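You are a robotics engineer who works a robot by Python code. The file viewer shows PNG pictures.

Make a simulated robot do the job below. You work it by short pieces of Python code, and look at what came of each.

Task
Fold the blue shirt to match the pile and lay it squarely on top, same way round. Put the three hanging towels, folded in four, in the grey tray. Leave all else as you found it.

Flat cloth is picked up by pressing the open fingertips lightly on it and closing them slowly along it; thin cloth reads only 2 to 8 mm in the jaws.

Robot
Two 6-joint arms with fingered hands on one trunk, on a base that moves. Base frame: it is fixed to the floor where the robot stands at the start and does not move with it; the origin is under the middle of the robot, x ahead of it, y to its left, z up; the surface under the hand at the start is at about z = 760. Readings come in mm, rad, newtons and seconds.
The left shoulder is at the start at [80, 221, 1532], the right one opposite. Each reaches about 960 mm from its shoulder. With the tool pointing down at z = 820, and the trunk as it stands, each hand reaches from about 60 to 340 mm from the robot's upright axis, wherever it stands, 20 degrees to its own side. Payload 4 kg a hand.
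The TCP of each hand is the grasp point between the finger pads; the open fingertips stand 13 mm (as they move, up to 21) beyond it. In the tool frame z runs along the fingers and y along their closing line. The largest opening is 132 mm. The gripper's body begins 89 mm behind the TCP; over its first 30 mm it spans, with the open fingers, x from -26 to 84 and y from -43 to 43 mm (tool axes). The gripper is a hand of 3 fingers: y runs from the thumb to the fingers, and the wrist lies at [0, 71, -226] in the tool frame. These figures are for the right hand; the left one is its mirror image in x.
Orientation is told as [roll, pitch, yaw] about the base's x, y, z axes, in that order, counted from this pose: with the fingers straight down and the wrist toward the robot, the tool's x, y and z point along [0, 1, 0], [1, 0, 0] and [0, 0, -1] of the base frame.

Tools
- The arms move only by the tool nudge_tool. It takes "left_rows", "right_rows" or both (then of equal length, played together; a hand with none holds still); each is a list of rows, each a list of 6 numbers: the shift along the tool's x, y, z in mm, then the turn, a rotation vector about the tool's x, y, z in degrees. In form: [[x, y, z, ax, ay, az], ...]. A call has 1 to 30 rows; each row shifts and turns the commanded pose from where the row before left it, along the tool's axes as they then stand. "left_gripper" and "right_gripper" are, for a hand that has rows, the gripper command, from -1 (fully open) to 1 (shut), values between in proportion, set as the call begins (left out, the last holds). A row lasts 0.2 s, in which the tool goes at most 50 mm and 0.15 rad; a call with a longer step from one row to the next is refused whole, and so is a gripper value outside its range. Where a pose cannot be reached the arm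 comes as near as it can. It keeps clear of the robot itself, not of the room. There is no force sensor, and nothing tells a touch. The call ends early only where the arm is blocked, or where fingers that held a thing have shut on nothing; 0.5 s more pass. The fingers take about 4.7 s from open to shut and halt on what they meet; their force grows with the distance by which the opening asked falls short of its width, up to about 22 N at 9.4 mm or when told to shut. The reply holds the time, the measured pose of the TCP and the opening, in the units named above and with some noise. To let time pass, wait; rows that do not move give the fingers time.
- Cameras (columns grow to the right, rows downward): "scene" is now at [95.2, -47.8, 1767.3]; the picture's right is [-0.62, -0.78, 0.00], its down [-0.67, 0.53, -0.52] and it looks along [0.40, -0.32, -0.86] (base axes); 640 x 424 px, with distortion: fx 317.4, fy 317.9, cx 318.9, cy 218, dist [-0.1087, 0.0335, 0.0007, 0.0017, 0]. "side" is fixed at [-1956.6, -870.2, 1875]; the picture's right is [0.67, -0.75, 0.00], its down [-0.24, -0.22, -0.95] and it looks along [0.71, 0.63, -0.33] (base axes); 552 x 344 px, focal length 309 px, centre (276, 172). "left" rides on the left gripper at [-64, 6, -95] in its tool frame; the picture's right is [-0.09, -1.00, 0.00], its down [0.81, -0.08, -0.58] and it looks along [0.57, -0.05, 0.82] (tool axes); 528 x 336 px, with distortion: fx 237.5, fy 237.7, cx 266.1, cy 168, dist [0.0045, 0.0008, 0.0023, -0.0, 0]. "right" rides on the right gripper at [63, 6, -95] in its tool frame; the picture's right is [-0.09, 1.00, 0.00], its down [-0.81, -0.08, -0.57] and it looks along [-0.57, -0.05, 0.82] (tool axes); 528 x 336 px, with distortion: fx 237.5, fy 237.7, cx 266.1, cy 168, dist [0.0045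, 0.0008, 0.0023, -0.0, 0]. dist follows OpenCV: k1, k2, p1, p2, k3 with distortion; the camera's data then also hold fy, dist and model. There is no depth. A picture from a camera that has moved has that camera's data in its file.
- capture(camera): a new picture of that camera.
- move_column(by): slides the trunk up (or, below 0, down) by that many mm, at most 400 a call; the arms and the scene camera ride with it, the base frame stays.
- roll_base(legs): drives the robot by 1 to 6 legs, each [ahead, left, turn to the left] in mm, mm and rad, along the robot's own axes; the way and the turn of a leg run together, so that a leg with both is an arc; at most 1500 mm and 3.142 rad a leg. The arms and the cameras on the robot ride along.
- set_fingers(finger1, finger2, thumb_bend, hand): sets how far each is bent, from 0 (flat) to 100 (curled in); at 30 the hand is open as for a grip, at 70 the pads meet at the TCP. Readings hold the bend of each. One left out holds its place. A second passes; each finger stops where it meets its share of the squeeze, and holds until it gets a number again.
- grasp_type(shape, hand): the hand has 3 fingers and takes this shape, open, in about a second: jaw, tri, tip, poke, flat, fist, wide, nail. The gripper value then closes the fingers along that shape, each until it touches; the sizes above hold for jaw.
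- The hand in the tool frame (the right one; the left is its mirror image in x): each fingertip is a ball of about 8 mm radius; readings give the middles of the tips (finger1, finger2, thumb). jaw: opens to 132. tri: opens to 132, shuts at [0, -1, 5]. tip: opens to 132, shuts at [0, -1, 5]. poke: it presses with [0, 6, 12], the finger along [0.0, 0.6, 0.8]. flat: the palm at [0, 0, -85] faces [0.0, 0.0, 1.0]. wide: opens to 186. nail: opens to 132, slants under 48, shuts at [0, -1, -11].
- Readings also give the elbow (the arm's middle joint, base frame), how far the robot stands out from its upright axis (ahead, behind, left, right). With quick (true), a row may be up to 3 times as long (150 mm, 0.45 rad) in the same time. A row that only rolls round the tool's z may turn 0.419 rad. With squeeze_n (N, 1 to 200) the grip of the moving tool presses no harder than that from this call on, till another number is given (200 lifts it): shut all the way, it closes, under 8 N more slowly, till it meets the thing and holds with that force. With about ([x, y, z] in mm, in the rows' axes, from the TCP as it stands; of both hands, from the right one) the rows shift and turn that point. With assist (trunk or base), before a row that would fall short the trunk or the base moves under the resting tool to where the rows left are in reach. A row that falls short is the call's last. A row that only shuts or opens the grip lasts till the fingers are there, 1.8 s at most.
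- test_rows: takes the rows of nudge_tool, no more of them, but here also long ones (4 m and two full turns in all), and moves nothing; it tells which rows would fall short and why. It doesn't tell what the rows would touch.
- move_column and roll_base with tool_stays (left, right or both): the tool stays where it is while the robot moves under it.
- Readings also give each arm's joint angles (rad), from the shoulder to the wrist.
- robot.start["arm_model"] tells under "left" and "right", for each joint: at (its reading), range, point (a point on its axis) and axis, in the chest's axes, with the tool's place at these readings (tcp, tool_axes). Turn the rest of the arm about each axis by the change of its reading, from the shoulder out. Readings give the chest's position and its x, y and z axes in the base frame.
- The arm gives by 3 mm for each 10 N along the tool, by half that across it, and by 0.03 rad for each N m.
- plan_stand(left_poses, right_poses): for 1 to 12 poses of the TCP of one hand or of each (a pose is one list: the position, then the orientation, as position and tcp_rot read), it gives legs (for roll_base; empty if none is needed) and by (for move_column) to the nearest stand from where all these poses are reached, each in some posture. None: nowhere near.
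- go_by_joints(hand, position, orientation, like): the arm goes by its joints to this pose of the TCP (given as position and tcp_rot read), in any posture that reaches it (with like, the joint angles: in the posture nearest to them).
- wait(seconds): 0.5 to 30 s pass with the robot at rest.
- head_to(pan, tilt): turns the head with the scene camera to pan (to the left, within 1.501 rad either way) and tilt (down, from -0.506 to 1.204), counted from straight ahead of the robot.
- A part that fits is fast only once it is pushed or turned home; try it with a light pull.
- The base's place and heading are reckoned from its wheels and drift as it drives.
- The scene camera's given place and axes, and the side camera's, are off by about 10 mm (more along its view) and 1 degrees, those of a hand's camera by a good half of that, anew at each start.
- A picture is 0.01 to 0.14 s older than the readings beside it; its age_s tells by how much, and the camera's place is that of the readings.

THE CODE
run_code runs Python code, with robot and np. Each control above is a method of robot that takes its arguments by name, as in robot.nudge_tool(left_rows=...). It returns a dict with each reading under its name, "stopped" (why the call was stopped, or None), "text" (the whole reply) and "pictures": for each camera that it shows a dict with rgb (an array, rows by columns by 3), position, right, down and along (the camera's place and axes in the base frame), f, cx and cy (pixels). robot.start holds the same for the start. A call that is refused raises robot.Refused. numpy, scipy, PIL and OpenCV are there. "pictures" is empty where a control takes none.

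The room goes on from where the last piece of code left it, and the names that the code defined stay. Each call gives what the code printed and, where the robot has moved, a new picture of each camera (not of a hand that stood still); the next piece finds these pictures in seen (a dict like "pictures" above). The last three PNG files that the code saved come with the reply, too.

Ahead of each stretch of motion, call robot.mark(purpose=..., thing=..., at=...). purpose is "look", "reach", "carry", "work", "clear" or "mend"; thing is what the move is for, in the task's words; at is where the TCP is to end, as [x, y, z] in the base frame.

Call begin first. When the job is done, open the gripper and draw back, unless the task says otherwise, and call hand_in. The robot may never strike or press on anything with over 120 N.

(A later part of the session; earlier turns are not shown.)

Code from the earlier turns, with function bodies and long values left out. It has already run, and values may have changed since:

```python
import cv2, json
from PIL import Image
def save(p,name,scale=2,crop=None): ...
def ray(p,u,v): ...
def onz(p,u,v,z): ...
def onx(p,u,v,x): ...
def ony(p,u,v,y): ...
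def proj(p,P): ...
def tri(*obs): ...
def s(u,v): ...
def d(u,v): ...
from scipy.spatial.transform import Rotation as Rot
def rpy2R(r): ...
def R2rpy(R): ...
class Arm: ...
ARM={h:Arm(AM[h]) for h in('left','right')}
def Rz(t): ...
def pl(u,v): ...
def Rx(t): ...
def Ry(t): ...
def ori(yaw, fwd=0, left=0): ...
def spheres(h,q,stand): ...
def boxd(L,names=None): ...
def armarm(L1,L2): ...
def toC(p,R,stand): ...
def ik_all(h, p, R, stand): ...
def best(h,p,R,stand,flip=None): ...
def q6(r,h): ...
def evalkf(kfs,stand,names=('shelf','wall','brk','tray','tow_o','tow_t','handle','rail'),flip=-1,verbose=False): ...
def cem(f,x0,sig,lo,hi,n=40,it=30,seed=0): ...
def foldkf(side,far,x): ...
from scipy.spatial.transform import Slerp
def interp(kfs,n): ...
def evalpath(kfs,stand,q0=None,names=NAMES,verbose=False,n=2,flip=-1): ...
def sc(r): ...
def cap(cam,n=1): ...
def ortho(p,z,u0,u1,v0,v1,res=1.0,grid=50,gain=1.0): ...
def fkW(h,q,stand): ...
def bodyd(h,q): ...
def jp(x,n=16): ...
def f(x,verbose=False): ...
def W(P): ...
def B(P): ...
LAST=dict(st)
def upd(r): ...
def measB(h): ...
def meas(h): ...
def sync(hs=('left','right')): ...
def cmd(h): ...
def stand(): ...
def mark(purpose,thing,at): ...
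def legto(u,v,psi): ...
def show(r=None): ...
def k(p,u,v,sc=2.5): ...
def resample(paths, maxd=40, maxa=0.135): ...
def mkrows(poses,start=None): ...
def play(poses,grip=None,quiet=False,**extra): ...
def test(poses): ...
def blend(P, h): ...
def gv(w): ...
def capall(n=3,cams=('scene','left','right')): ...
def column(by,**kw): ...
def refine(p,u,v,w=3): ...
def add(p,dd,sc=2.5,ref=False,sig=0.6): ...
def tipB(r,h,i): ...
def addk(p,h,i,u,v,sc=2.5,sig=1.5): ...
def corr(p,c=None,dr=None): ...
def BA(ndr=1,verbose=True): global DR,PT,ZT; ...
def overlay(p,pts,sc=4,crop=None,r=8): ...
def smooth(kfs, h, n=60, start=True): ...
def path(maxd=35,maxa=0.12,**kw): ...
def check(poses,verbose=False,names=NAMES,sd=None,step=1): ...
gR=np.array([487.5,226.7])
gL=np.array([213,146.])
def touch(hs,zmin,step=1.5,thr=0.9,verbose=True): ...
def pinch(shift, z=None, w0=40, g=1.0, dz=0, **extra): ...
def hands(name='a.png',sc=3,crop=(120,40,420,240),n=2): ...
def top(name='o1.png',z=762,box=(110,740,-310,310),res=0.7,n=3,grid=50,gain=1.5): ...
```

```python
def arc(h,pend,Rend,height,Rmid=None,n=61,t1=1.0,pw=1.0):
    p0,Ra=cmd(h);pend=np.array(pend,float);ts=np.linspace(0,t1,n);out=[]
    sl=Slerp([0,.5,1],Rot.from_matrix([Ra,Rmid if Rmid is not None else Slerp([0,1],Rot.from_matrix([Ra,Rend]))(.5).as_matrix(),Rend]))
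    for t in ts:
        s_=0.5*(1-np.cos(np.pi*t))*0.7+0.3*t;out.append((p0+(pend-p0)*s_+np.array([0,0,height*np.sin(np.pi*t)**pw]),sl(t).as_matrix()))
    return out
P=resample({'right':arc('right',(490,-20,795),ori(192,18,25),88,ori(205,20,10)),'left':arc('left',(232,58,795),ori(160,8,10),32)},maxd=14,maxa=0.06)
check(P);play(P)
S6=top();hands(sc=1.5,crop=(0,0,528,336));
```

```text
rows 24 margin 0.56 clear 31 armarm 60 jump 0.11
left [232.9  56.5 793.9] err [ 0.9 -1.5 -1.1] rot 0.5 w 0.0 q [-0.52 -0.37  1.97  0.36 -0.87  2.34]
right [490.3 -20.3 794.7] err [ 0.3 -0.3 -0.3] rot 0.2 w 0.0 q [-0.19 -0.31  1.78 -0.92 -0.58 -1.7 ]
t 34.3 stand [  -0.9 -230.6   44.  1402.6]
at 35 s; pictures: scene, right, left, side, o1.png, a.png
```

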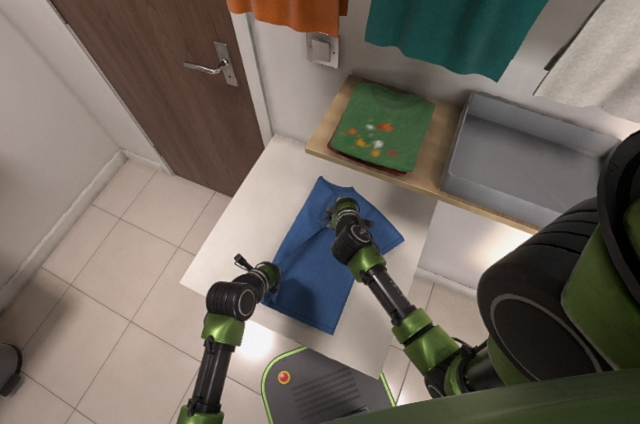

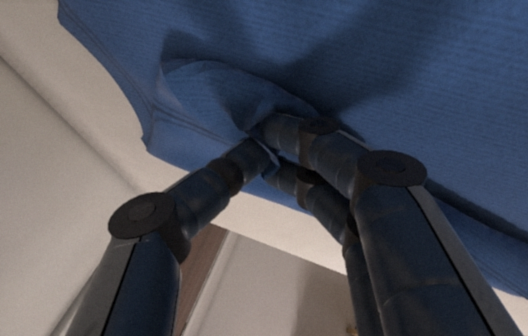

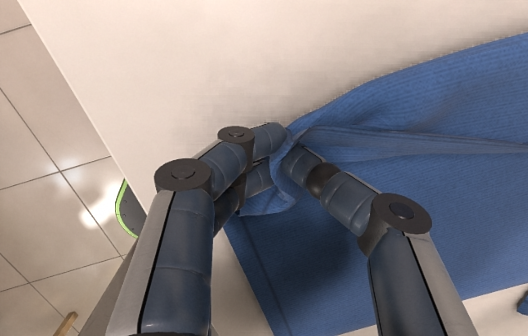

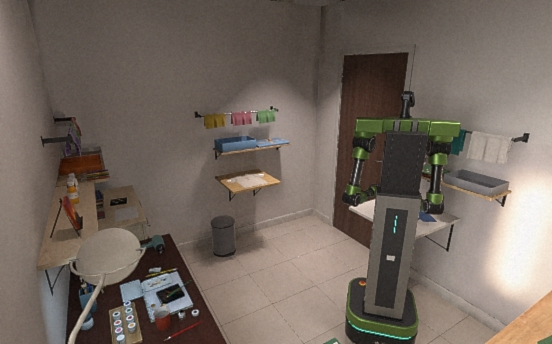

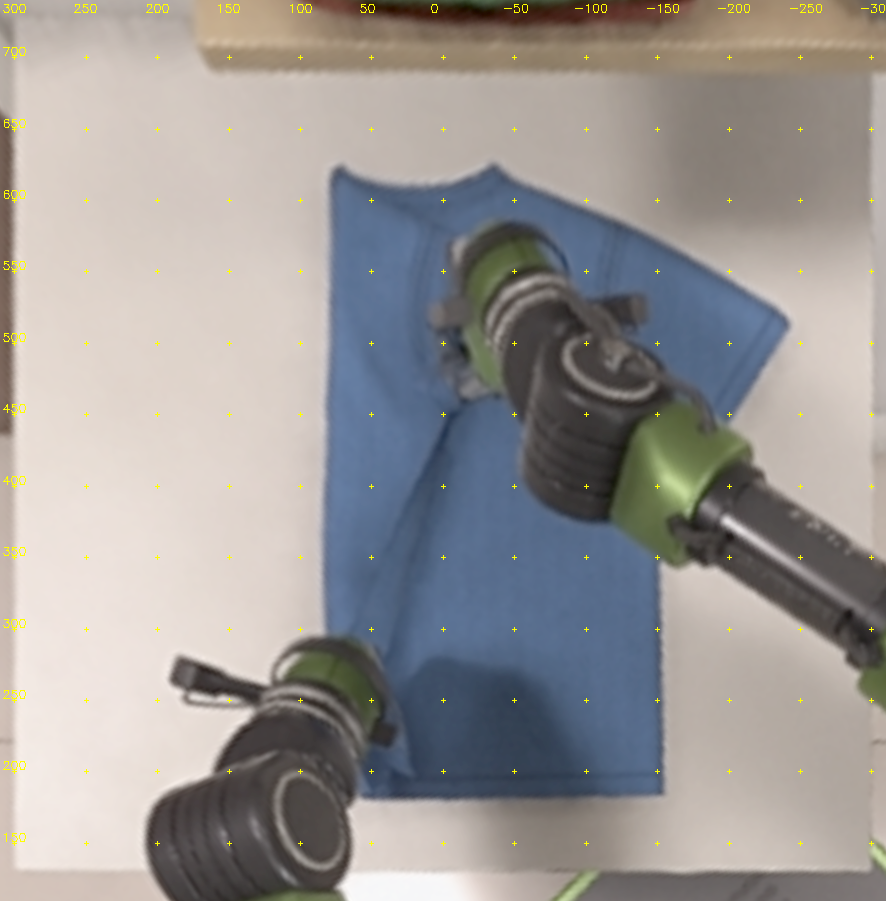

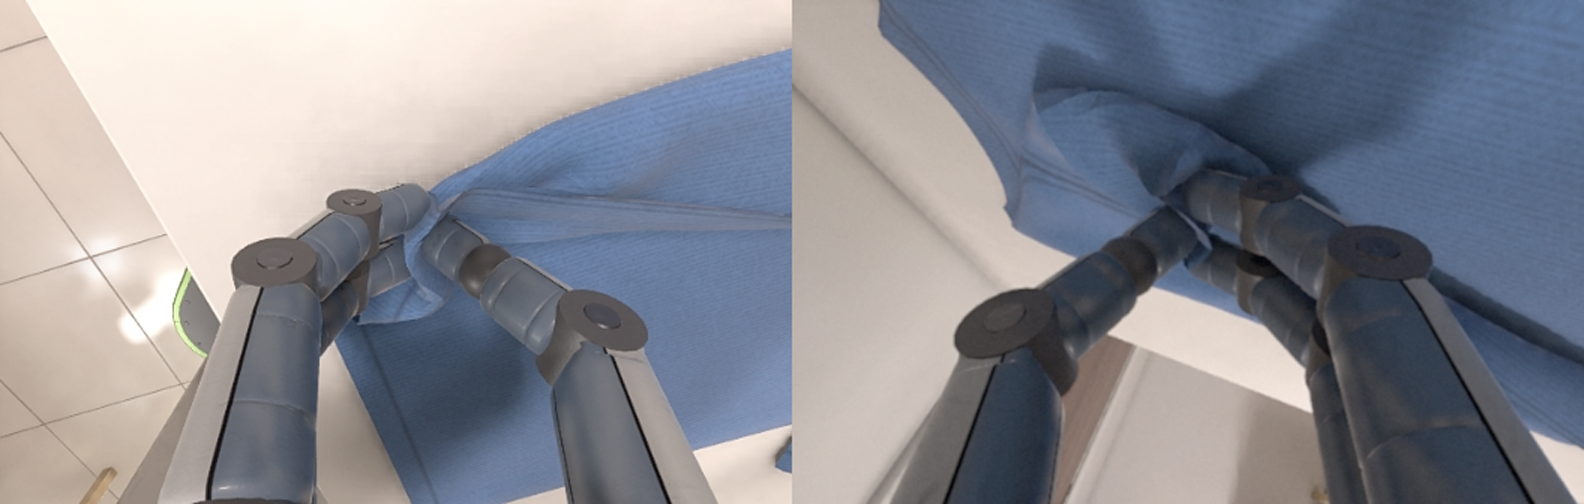

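```python
mark('work','blue shirt, left side fold',(492,10,815))
P=path(right=[((490,15,835),ori(190,20,42)),((492,12,822),ori(186,12,50))],left=[((230,88,814),ori(160,8,14)),((228,90,812),ori(158,8,22))],maxd=12,maxa=0.06)
r=check(P)
if r[0]>0.1 and r[1]>10: play(P)
S6=top();hands(sc=1.5,crop=(0,0,528,336));
```

```text
rows 10 margin 0.55 clear 72 armarm 113 jump 0.13
left [228.5  89.7 810.4] err [ 0.5 -0.3 -1.6] rot 0.3 w 0.0 q [-0.56 -0.39  2.01  0.14 -0.84  2.35]
right [492.8  11.3 821.1] err [ 0.8 -0.7 -0.9] rot 0.3 w 0.0 q [-0.02 -0.33  1.74 -0.72 -0.21 -1.51]
t 38.7 stand [  -1.  -230.6   44.  1402.6]
at 40 s; pictures: scene, right, left, side, o1.png, a.png
```

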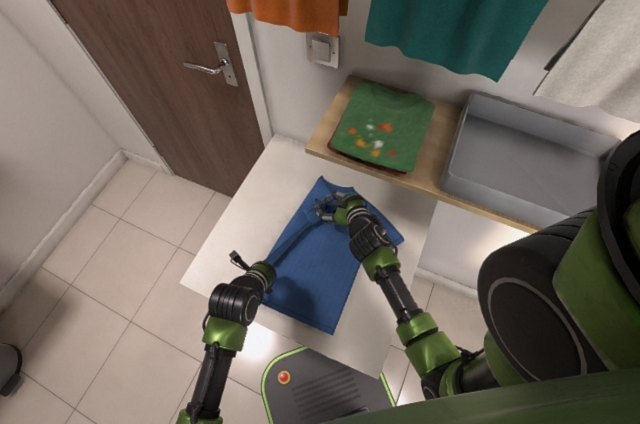

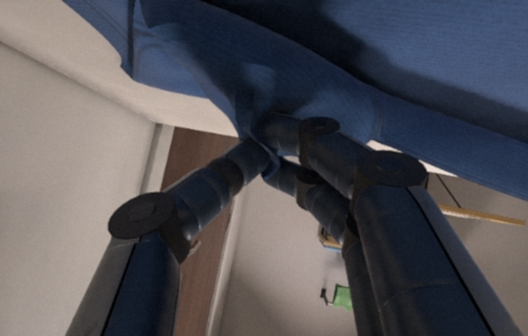

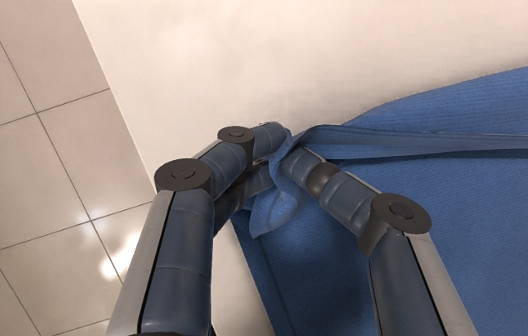

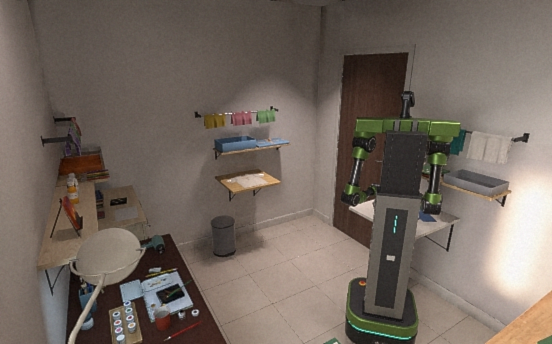

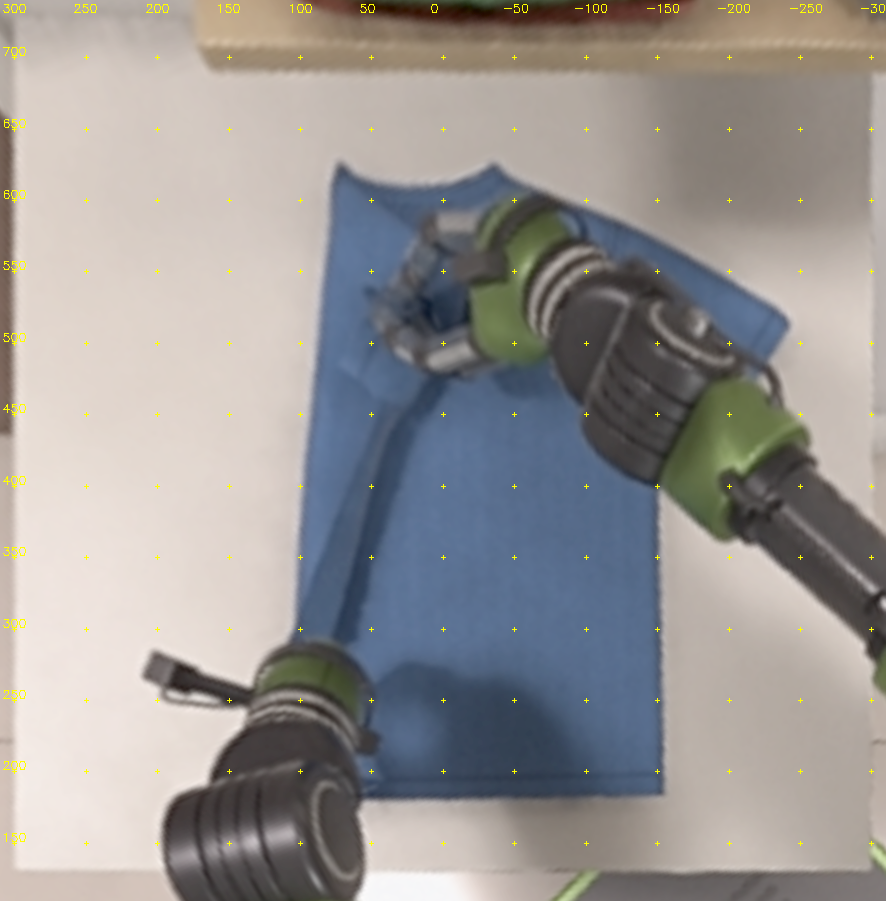

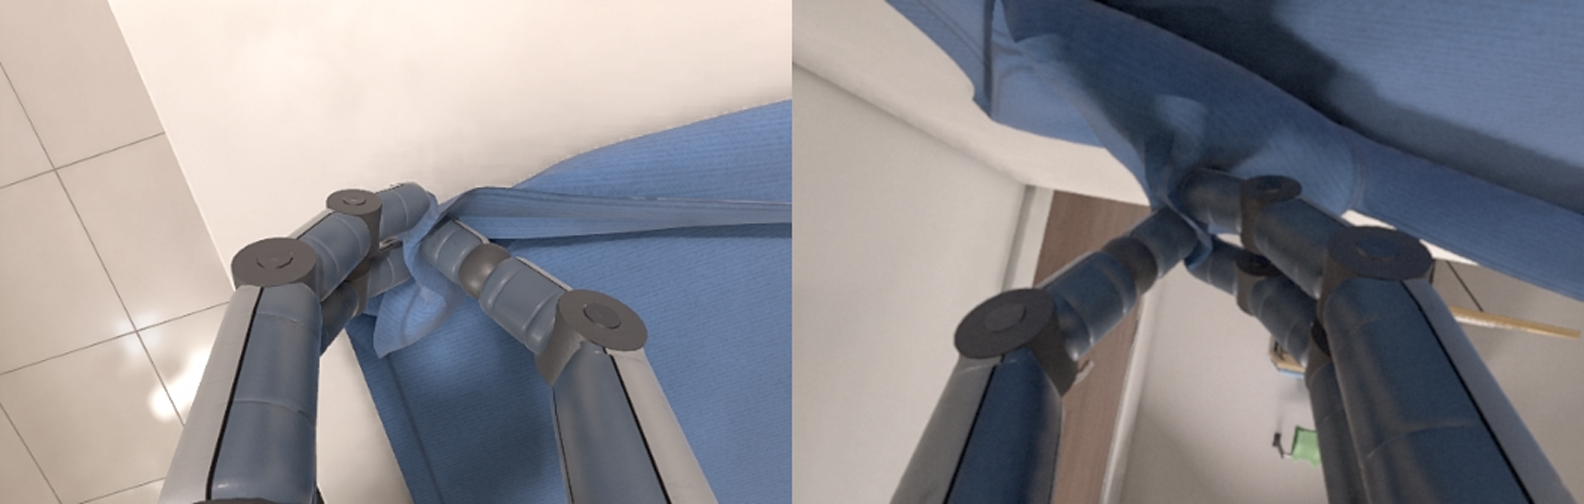

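```python
P=path(right=[((497,70,868),ori(186,16,45)),((500,118,878),ori(186,14,40))],left=[((226,105,816),ori(158,8,22)),((224,116,814),ori(158,8,22))],maxd=14,maxa=0.06)
r=check(P,True,step=4)
if r[0]>0.1 and r[1]>10: play(P)
S6=top()
```

```text
l [228  93 813] [-0.5 -0.4  2.   0.1 -0.9  2.3] m0.56 shelf 256 | r [493  22 832] [-0.1 -0.3  1.8 -0.8 -0.3 -1.5] m0.81 shelf 67 | aa 149
l [226 104 816] [-0.5 -0.4  2.   0.2 -0.9  2.3] m0.55 shelf 259 | r [497  65 866] [-0.2 -0.2  1.8 -0.8 -0.5 -1.4] m0.76 shelf 44 | aa 123
l [224 116 814] [-0.4 -0.4  2.   0.2 -0.9  2.2] m0.56 shelf 263 | r [500 118 878] [-0.3 -0.1  1.7 -0.8 -0.7 -1.6] m0.83 shelf 23 | aa 108
rows 9 margin 0.55 clear 23 armarm 108 jump 0.23
left [224.5 115.  812.7] err [ 0.5 -1.  -1.3] rot 0.3 w 0.0 q [-0.45 -0.39  2.01  0.23 -0.87  2.21]
right [500.2 117.  877.1] err [ 0.2 -1.  -0.9] rot 0.3 w 0.0 q [-0.29 -0.08  1.76 -0.77 -0.69 -1.58]
t 42.2 stand [  -0.8 -230.1   44.  1402.6]
at 42 s; pictures: scene, right, left, side, o1.png
```

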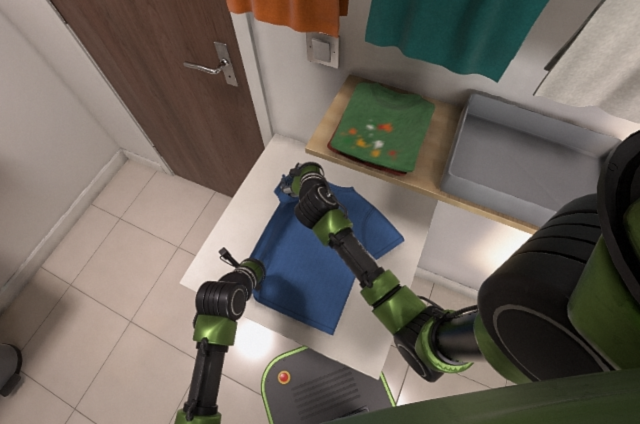

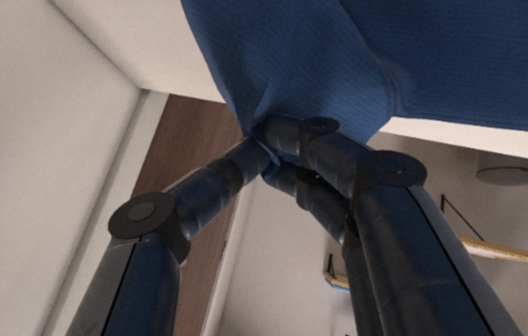

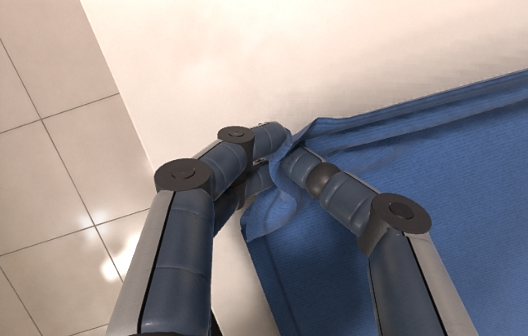

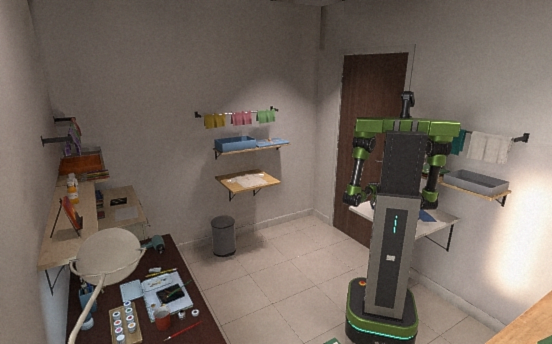

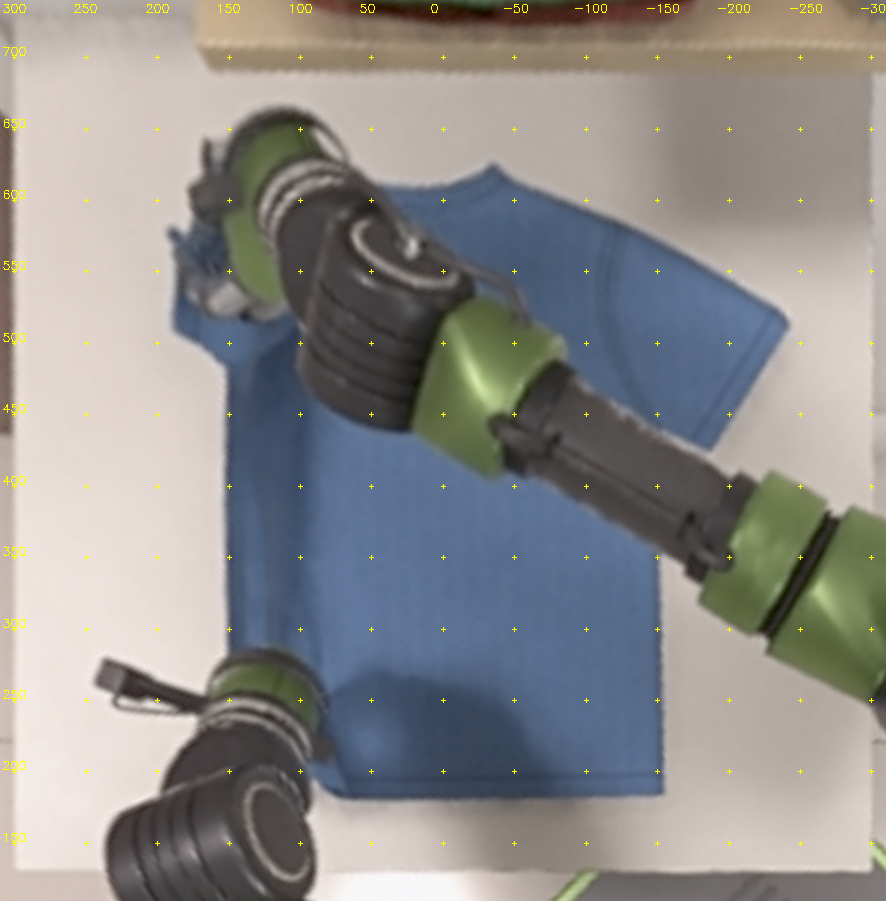

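```python
mark('mend','blue shirt, left hem corner',(218,152,800))
P=path(left=[((222,140,800),ori(162,4,10)),((221,152,779),ori(166))],maxd=12,maxa=0.06);play(P,quiet=True)
p,R=cmd('left')
P={'left':[(p+np.array([-1,1,0])*(i+1)*0.7,R) for i in range(7)]+[(p+np.array([-5,5,12*(i+1)]),R) for i in range(3)]}
play(P,grip={'left':gv(34)})
S6=top()
```

```text
left [216.2 156.8 813.2] err [ 0.2 -0.2 -1.8] rot 0.3 w 34.1 q [-0.11 -0.19  1.91  0.56 -1.28  2.2 ]
right [500.7 117.3 877.2] err [ 0.7 -0.7 -0.8] rot 0.3 w 0.0 q [-0.29 -0.08  1.76 -0.77 -0.69 -1.58]
t 47.5 stand [  -0.5 -229.8   44.  1402.6]
at 48 s; pictures: scene, left, side, o1.png
```

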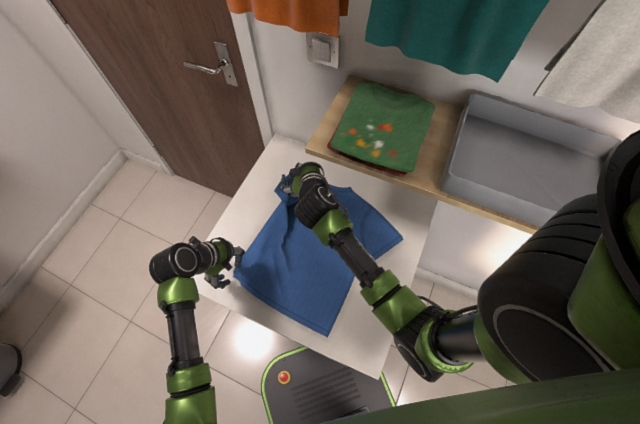

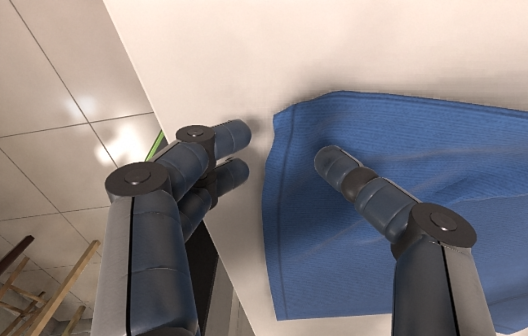

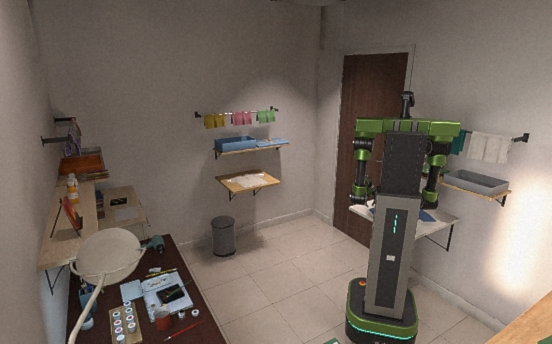

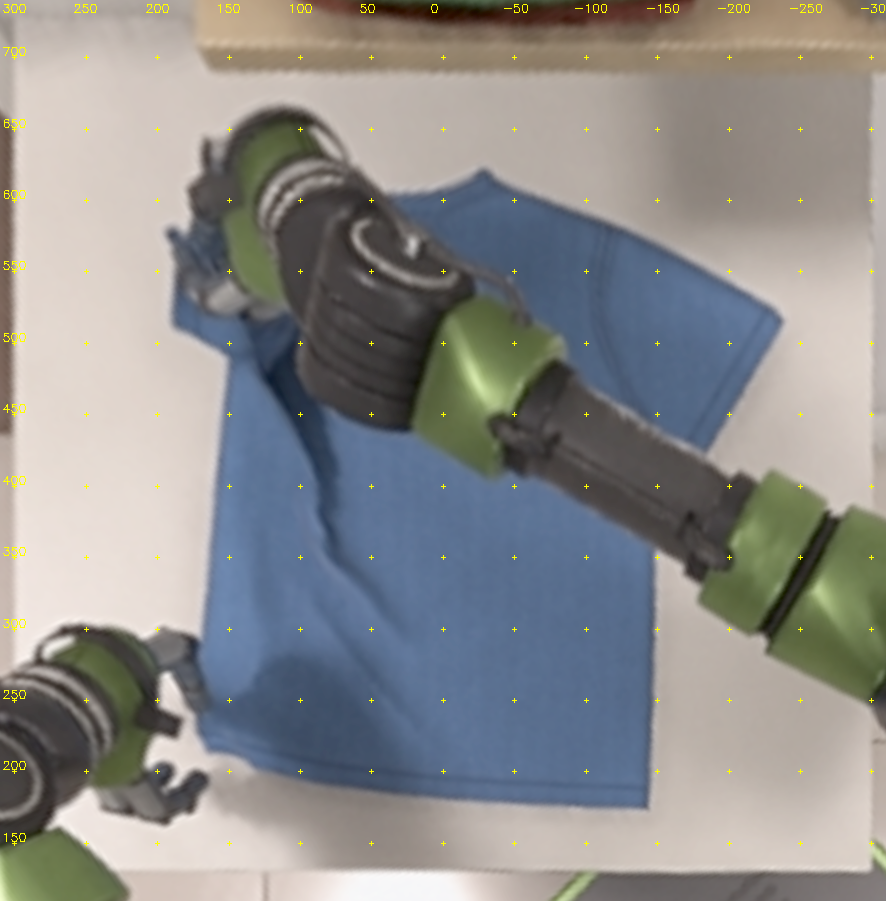

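```python
mark('mend','blue shirt, left hem corner',(231,150,775))
P=path(left=[((226,152,805),ori(110)),((231,151,781),ori(95))],maxd=10,maxa=0.13);check(P)
P['left']+= [((231,151,777.5),ori(95)),((231,151,774.8),ori(95))]
play(P,grip={'left':gv(30)})
o1=capall(1,('left',))
pinch({'left':-13},w0=30)
o2=capall(1,('left',))
save((255*(np.hstack([o['left']['rgb'][40:240,120:420] for o in(o1,o2)])/255.)**.7).astype(np.uint8),'a.png',2.5)
```

```text
rows 11 margin 0.06 clear 23 armarm 143 jump 0.11
left [231.2 150.3 774.8] err [ 0.2 -0.7  0. ] rot 0.3 w 31.0 q [-0.13  0.05  1.54  0.63 -1.93  1.15]
right [500.6 116.9 877.3] err [ 0.6 -1.1 -0.7] rot 0.4 w 0.0 q [-0.29 -0.08  1.76 -0.77 -0.69 -1.58]
t 50.5 stand [  -0.3 -230.    44.  1402.7]
left [232.7 138.3 775.5] err [0.6 0.2 0.7] rot 0.2 w 0.0 q [-0.16  0.04  1.57  0.64 -1.92  1.17]
right [500.6 117.4 877.3] err [ 0.6 -0.6 -0.7] rot 0.4 w 0.0 q [-0.29 -0.08  1.76 -0.77 -0.69 -1.58]
t 52.6 stand [  -0.5 -229.7   44.  1402.6]
left [[-12.4, 7.7, 6.4], [12.2, 6.4, 6.4], [-0.3, -12.7, 3.8]] [70.0, 70.0, 68.0]
at 53 s; pictures: scene, left, side, a.png
```

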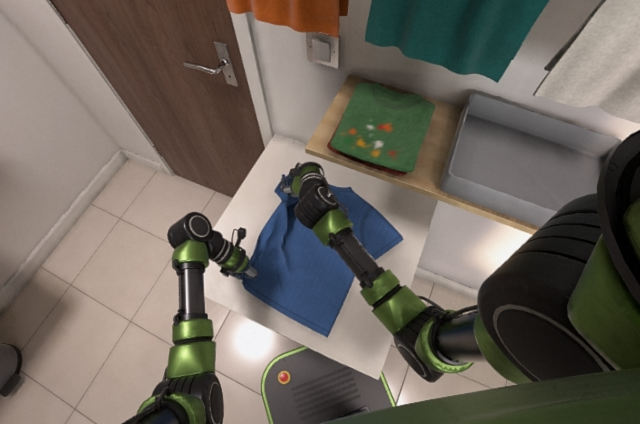

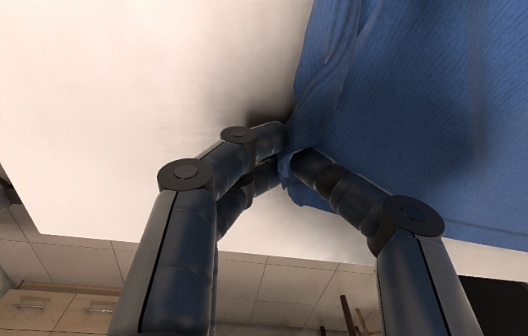

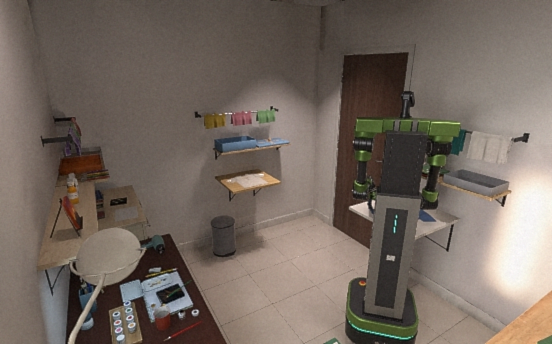

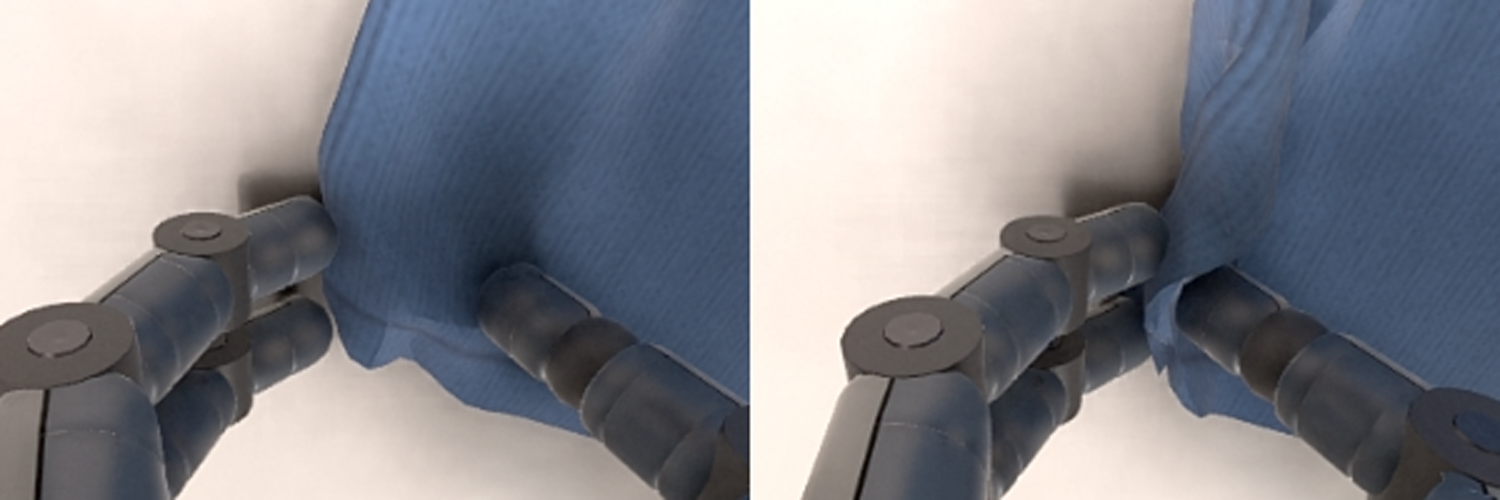

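```python
mark('work','blue shirt, left side fold',(495,30,812))
P=path(right=[((499,100,875),ori(186,15,44)),((497,62,852),ori(184,14,50)),((495,32,814),ori(182,10,52))],
       left=[((215,130,800),ori(95,0,15)),((203,103,806),ori(92,0,38)),((198,76,796),ori(90,0,52))],maxd=12,maxa=0.08)
r=check(P,True,step=4)
if r[0]>0.03 and r[1]>10 and r[2]>20: play(P)
S6=top()
```

```text
l [227 137 784] [-0.2 -0.   1.6  0.6 -1.9  1.2] m0.10 shelf 221 | r [500 115 878] [-0.3 -0.1  1.7 -0.8 -0.7 -1.6] m0.82 shelf 25 | aa 128
l [211 124 803] [-0.4 -0.1  1.9  0.3 -1.8  1.3] m0.22 shelf 205 | r [499  91 871] [-0.2 -0.2  1.8 -0.8 -0.5 -1.4] m0.80 shelf 36 | aa 109
l [203 101 806] [-0.7 -0.2  1.9  0.  -1.7  1.5] m0.35 shelf 215 | r [497  60 850] [-0.1 -0.2  1.7 -0.9 -0.4 -1.3] m0.82 shelf 54 | aa 94
l [198  76 796] [-0.9 -0.2  1.8 -0.2 -1.6  1.7] m0.41 shelf 223 | r [495  32 814] [-0.  -0.3  1.7 -0.7 -0.2 -1.4] m0.88 shelf 78 | aa 88
rows 13 margin 0.10 clear 25 armarm 88 jump 0.30
left [198.8  75.  795.1] err [ 0.8 -1.  -0.9] rot 0.5 w 0.0 q [-0.91 -0.22  1.79 -0.2  -1.59  1.7 ]
right [496.3  31.4 813.2] err [ 1.3 -0.6 -0.8] rot 0.4 w 0.0 q [-0.04 -0.28  1.68 -0.72 -0.24 -1.4 ]
t 56.2 stand [  -0.6 -230.6   44.  1402.6]
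at 56 s; pictures: scene, right, left, side, o1.png
```

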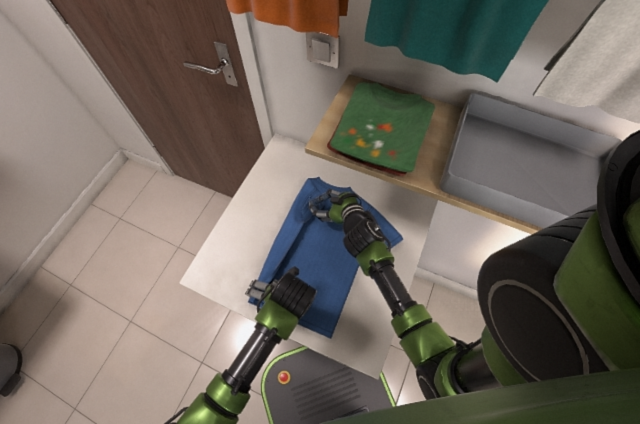

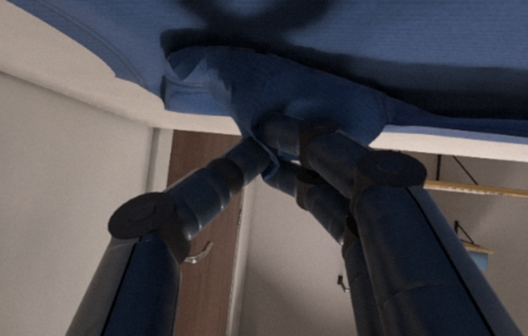

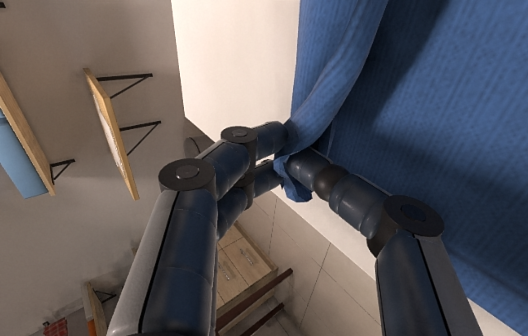

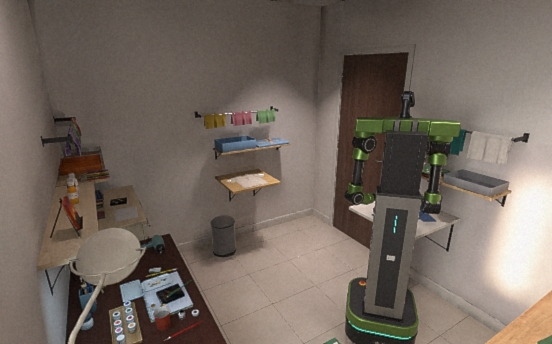

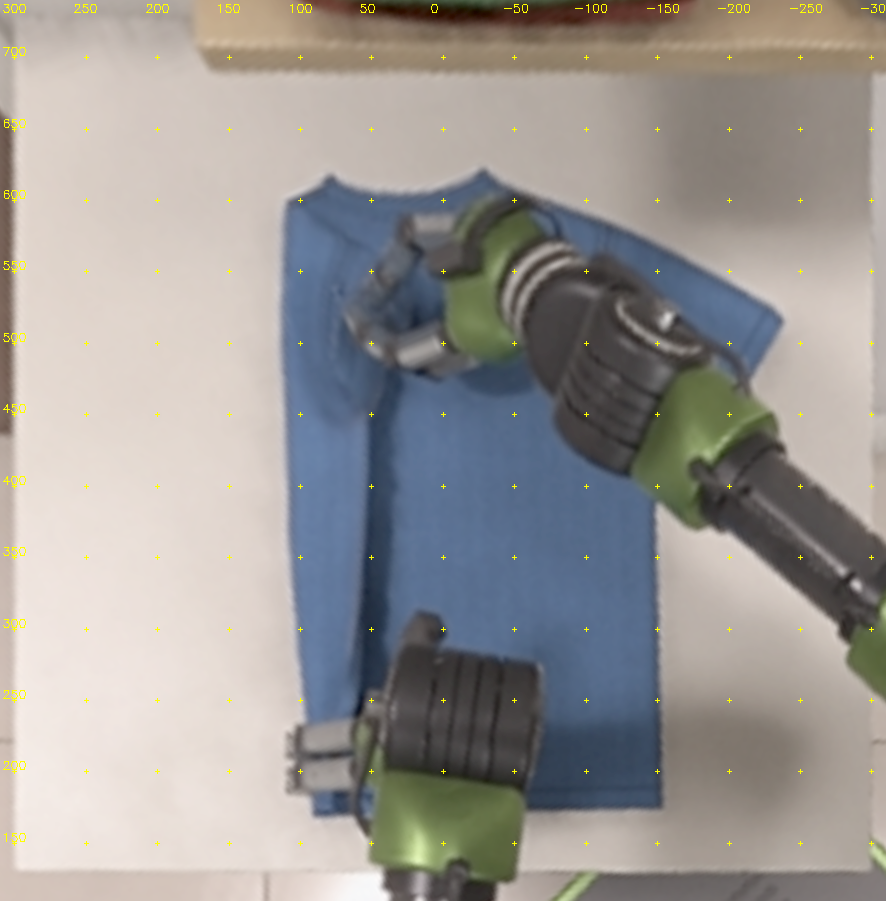

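```python
play(path(left=[((199,90,795),ori(90,0,52))],right=[((495,28,808),ori(182,10,54))],maxd=7),quiet=True)
mark('clear','blue shirt',(400,-60,860))
pl_,Rl=cmd('left');pr_,Rr=cmd('right')
P={'left':[(pl_+Rl[:,1]*12*(i+1)/5,Rl) for i in range(5)],'right':[(pr_+np.array([0,-2,0])*(i+1),Rr) for i in range(5)]}
a=P['left'][-1][0];b=P['right'][-1][0]
P['left']+=[(a+np.array([0,-12*i,1.5*i*i]),Rl) for i in range(1,6)];P['right']+=[(b+np.array([-2*i,-14*i,1.2*i*i]),Rr) for i in range(1,6)]
check(P);play(P,grip={'left':gv(28),'right':gv(30)})
S6=top()
```

```text
rows 10 margin 0.25 clear 85 armarm 99 jump 0.32
left [199.   36.5 840.7] err [-0.  -0.8 -1.3] rot 0.2 w 28.2 q [-1.04 -0.2   1.9  -0.21 -1.76  1.8 ]
right [486.1 -53.1 836.9] err [ 1.1 -1.1 -1.1] rot 0.3 w 30.6 q [ 0.23 -0.45  1.85  0.62 -0.21 -2.79]
t 60.1 stand [  -0.8 -230.9   44.  1402.6]
at 60 s; pictures: scene, right, left, side, o1.png
```

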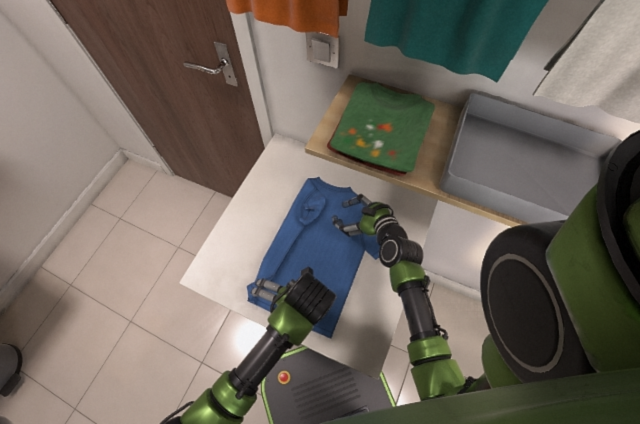

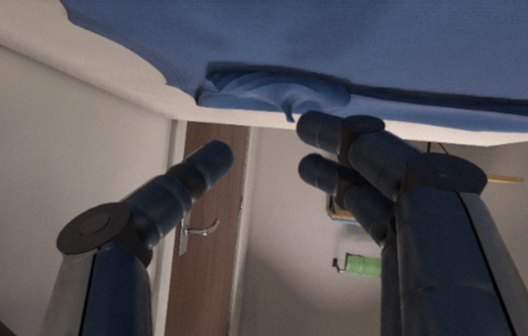

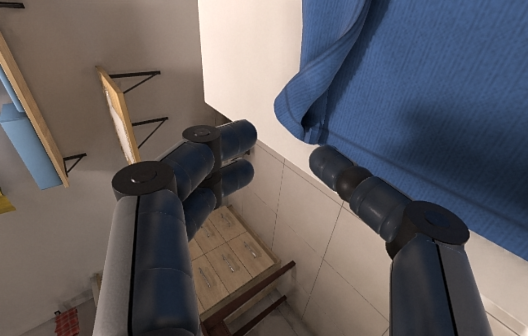

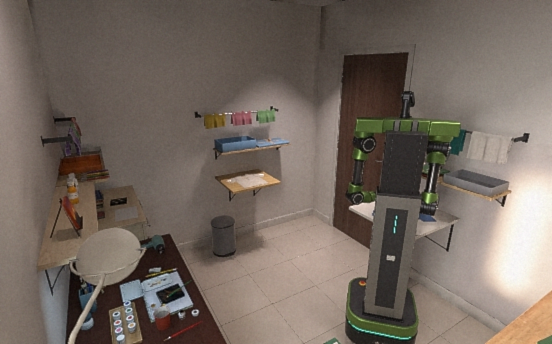

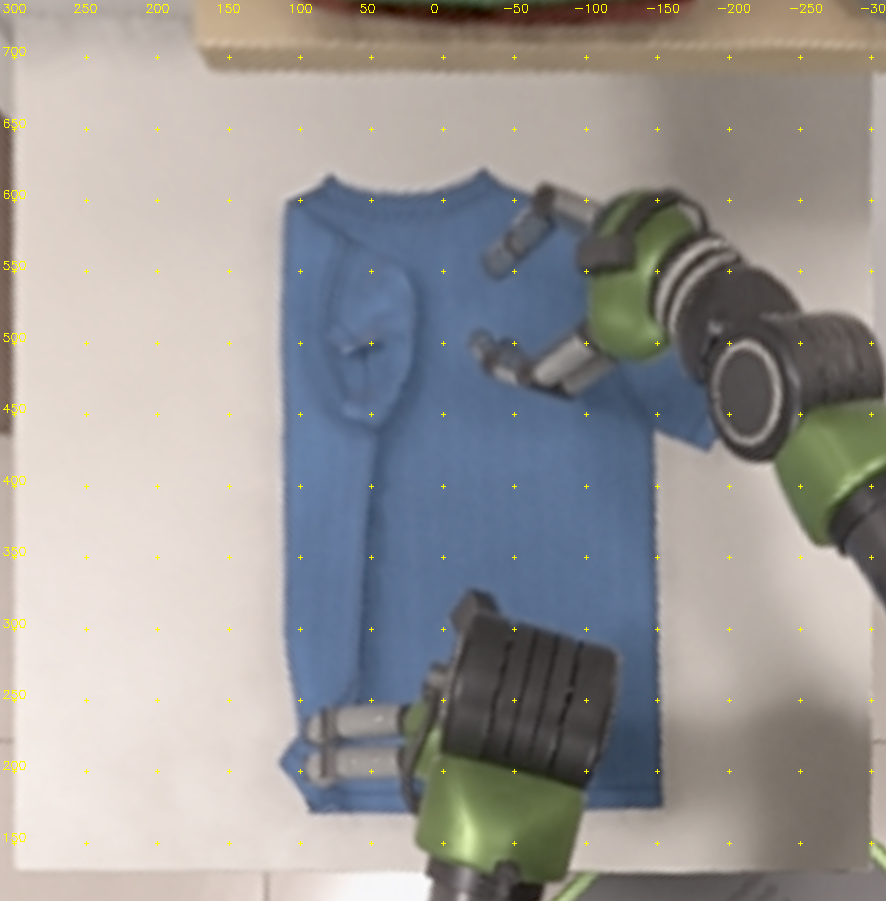

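```python
def zoom(p,crop,sc,g=.65): return cv2.resize((255*(p['rgb'][crop[1]:crop[3],crop[0]:crop[2]]/255.)**g).astype(np.uint8),None,fx=sc,fy=sc,interpolation=cv2.INTER_CUBIC)
o=capall(4)
Image.fromarray(np.hstack([zoom(o['left'],(240,0,420,180),4),zoom(o['scene'],(235,170,355,314),5)])).save('a.png')
Image.fromarray(zoom(o['right'],(140,40,528,150),3.5,.5)).save('b.png')
```

```text
at 60 s; pictures: a.png, b.png
```

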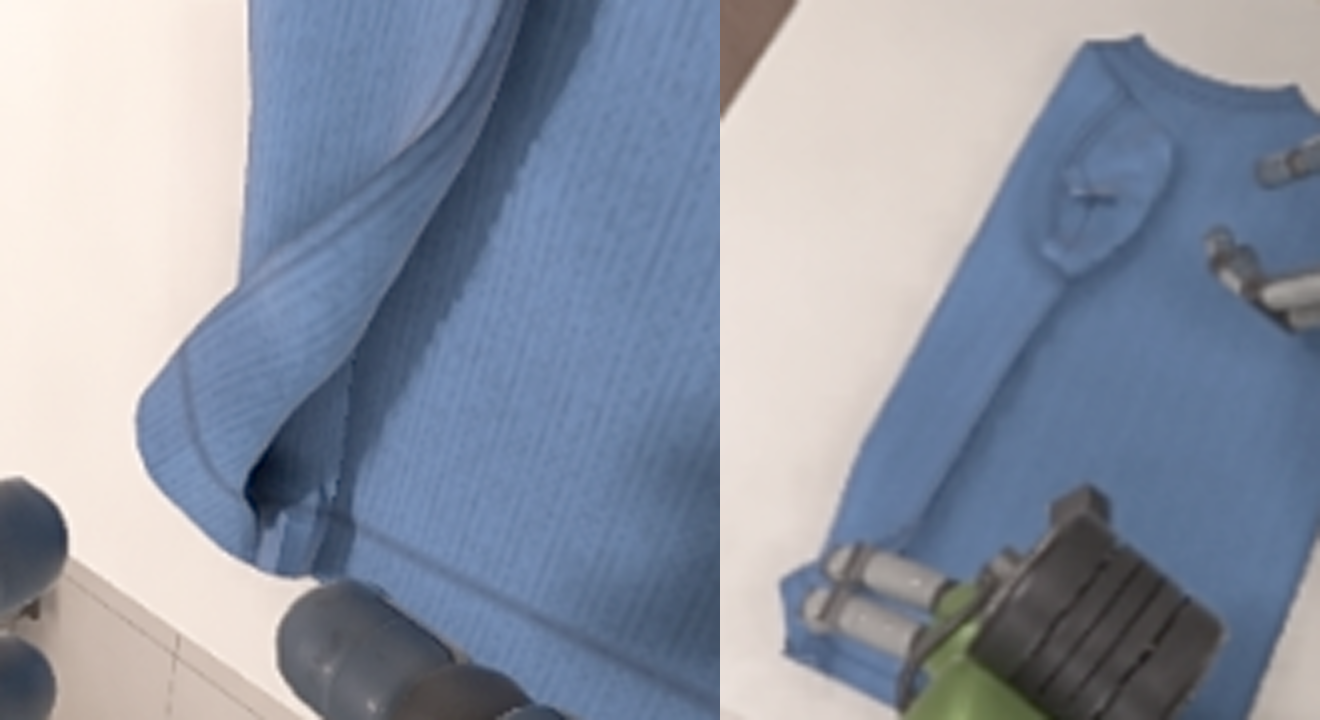

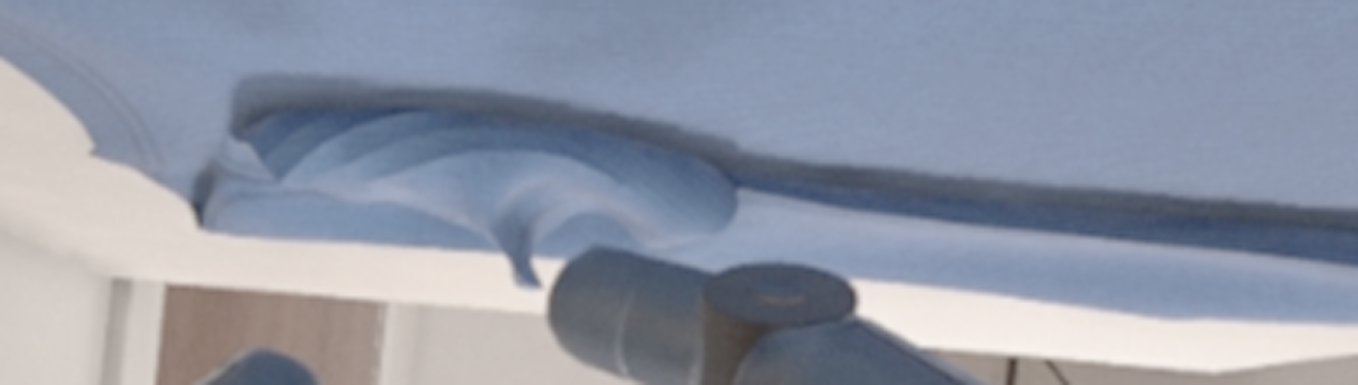

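```python
cs,cr,cl=corr(o['scene']),corr(o['right']),corr(o['left'])
def T2(*ob):
    P,e=tri(*ob);return W(P).round(1),e
print('pleat',T2((cr,292.5,121.5),(cs,305,207.6)))
print('fold far end',T2((cr,197.5,104),(cs,307.5,178.3)))
print('sleeve near',T2((cr,350,97),(cs,304.5,224.5)))
print('neckL',T2((cr,166.5,83),(cs,319,177)))
print('hem corner',T2((cl,274.5,103),(cs,247,286)))
print('hem fold',T2((cl,310,143),(cs,248,300.5)))
def tipW(h,p,R,w,i):
    x=[12,-12,0][i]*(1 if h=='right' else -1);y=(w/2+8)*(1 if i<2 else -1);return np.array(p)+R@np.array([x,y,5])
def at_tip(h,X,R,w,which):
    y=(w/2+8)*(1 if which=='f' else -1);return np.array(X,float)-R@np.array([0,y,5])
for yr,fw in((255,20),(265,25)):
  RR=ori(yr,fw,-8);RL=ori(108,0,0)
  kf=[{'right':(at_tip('right',(497,v1,z1),RR,70,'t'),RR),'left':(at_tip('left',(205,v2,z2),RL,90,'f'),RL)} for v1,z1,v2,z2 in((105,810,135,810),(100,780,130,780),(-55,775,20,775))]
  print(np.round(evalpath(kf,stand(),q0={h:q6(LAST,h) for h in ARM},n=1,verbose=True),2))
```

```text
pleat (array([477.5,  60. , 796.1]), [1.9, 1.9])
fold far end (array([589.8, 104.7, 775.3]), [0.6, 0.6])
sleeve near (array([432.8,  41.6, 775.7]), [4.1, 4.1])
neckL (array([615.9,  76.7, 762.7]), [0.2, 0.2])
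hem corner (array([201.3, 102.6, 791.2]), [1.3, 1.3])
hem fold (array([168.8,  85.1, 763.9]), [5.8, 5.8])
r [484  64 817] [-0.3  0.1  1.6 -0.2 -1.  -3.4] m-0.42 shelf 14 | l [221  85 815] [-0.3 -0.1  1.8  0.7 -1.8  1.5] m0.19 shelf 224 | aa 73
r [484  59 787] [-0.3  0.1  1.5 -0.2 -0.9 -3.4] m-0.41 shelf 34 | l [221  80 785] [-0.3 -0.1  1.7  0.7 -1.7  1.5] m0.26 shelf 225 | aa 73
r [484 -96 782] [-0.1 -0.3  1.9  0.  -0.8 -3.8] m-0.75 shelf 44 | l [221 -30 780] [-0.6 -0.2  1.8  0.7 -1.5  1.7] m0.48 shelf 216 | aa 97
[-0.75 14.32 72.52  0.91]
r [490  63 819] [-0.3  0.1  1.6 -0.1 -1.  -3.6] m-0.64 shelf 16 | l [221  85 815] [-0.3 -0.1  1.8  0.7 -1.8  1.5] m0.19 shelf 224 | aa 74
r [490  58 789] [-0.3  0.   1.5 -0.1 -0.9 -3.6] m-0.63 shelf 36 | l [221  80 785] [-0.3 -0.1  1.7  0.7 -1.7  1.5] m0.26 shelf 225 | aa 74
r [490 -97 784] [-0.1 -0.3  1.9  0.1 -0.8 -4. ] m-0.98 shelf 47 | l [221 -30 780] [-0.6 -0.2  1.8  0.7 -1.5  1.7] m0.48 shelf 216 | aa 99
[-0.98 16.17 73.58  0.91]
at 60 s; pictures: none, as the robot has not moved
```

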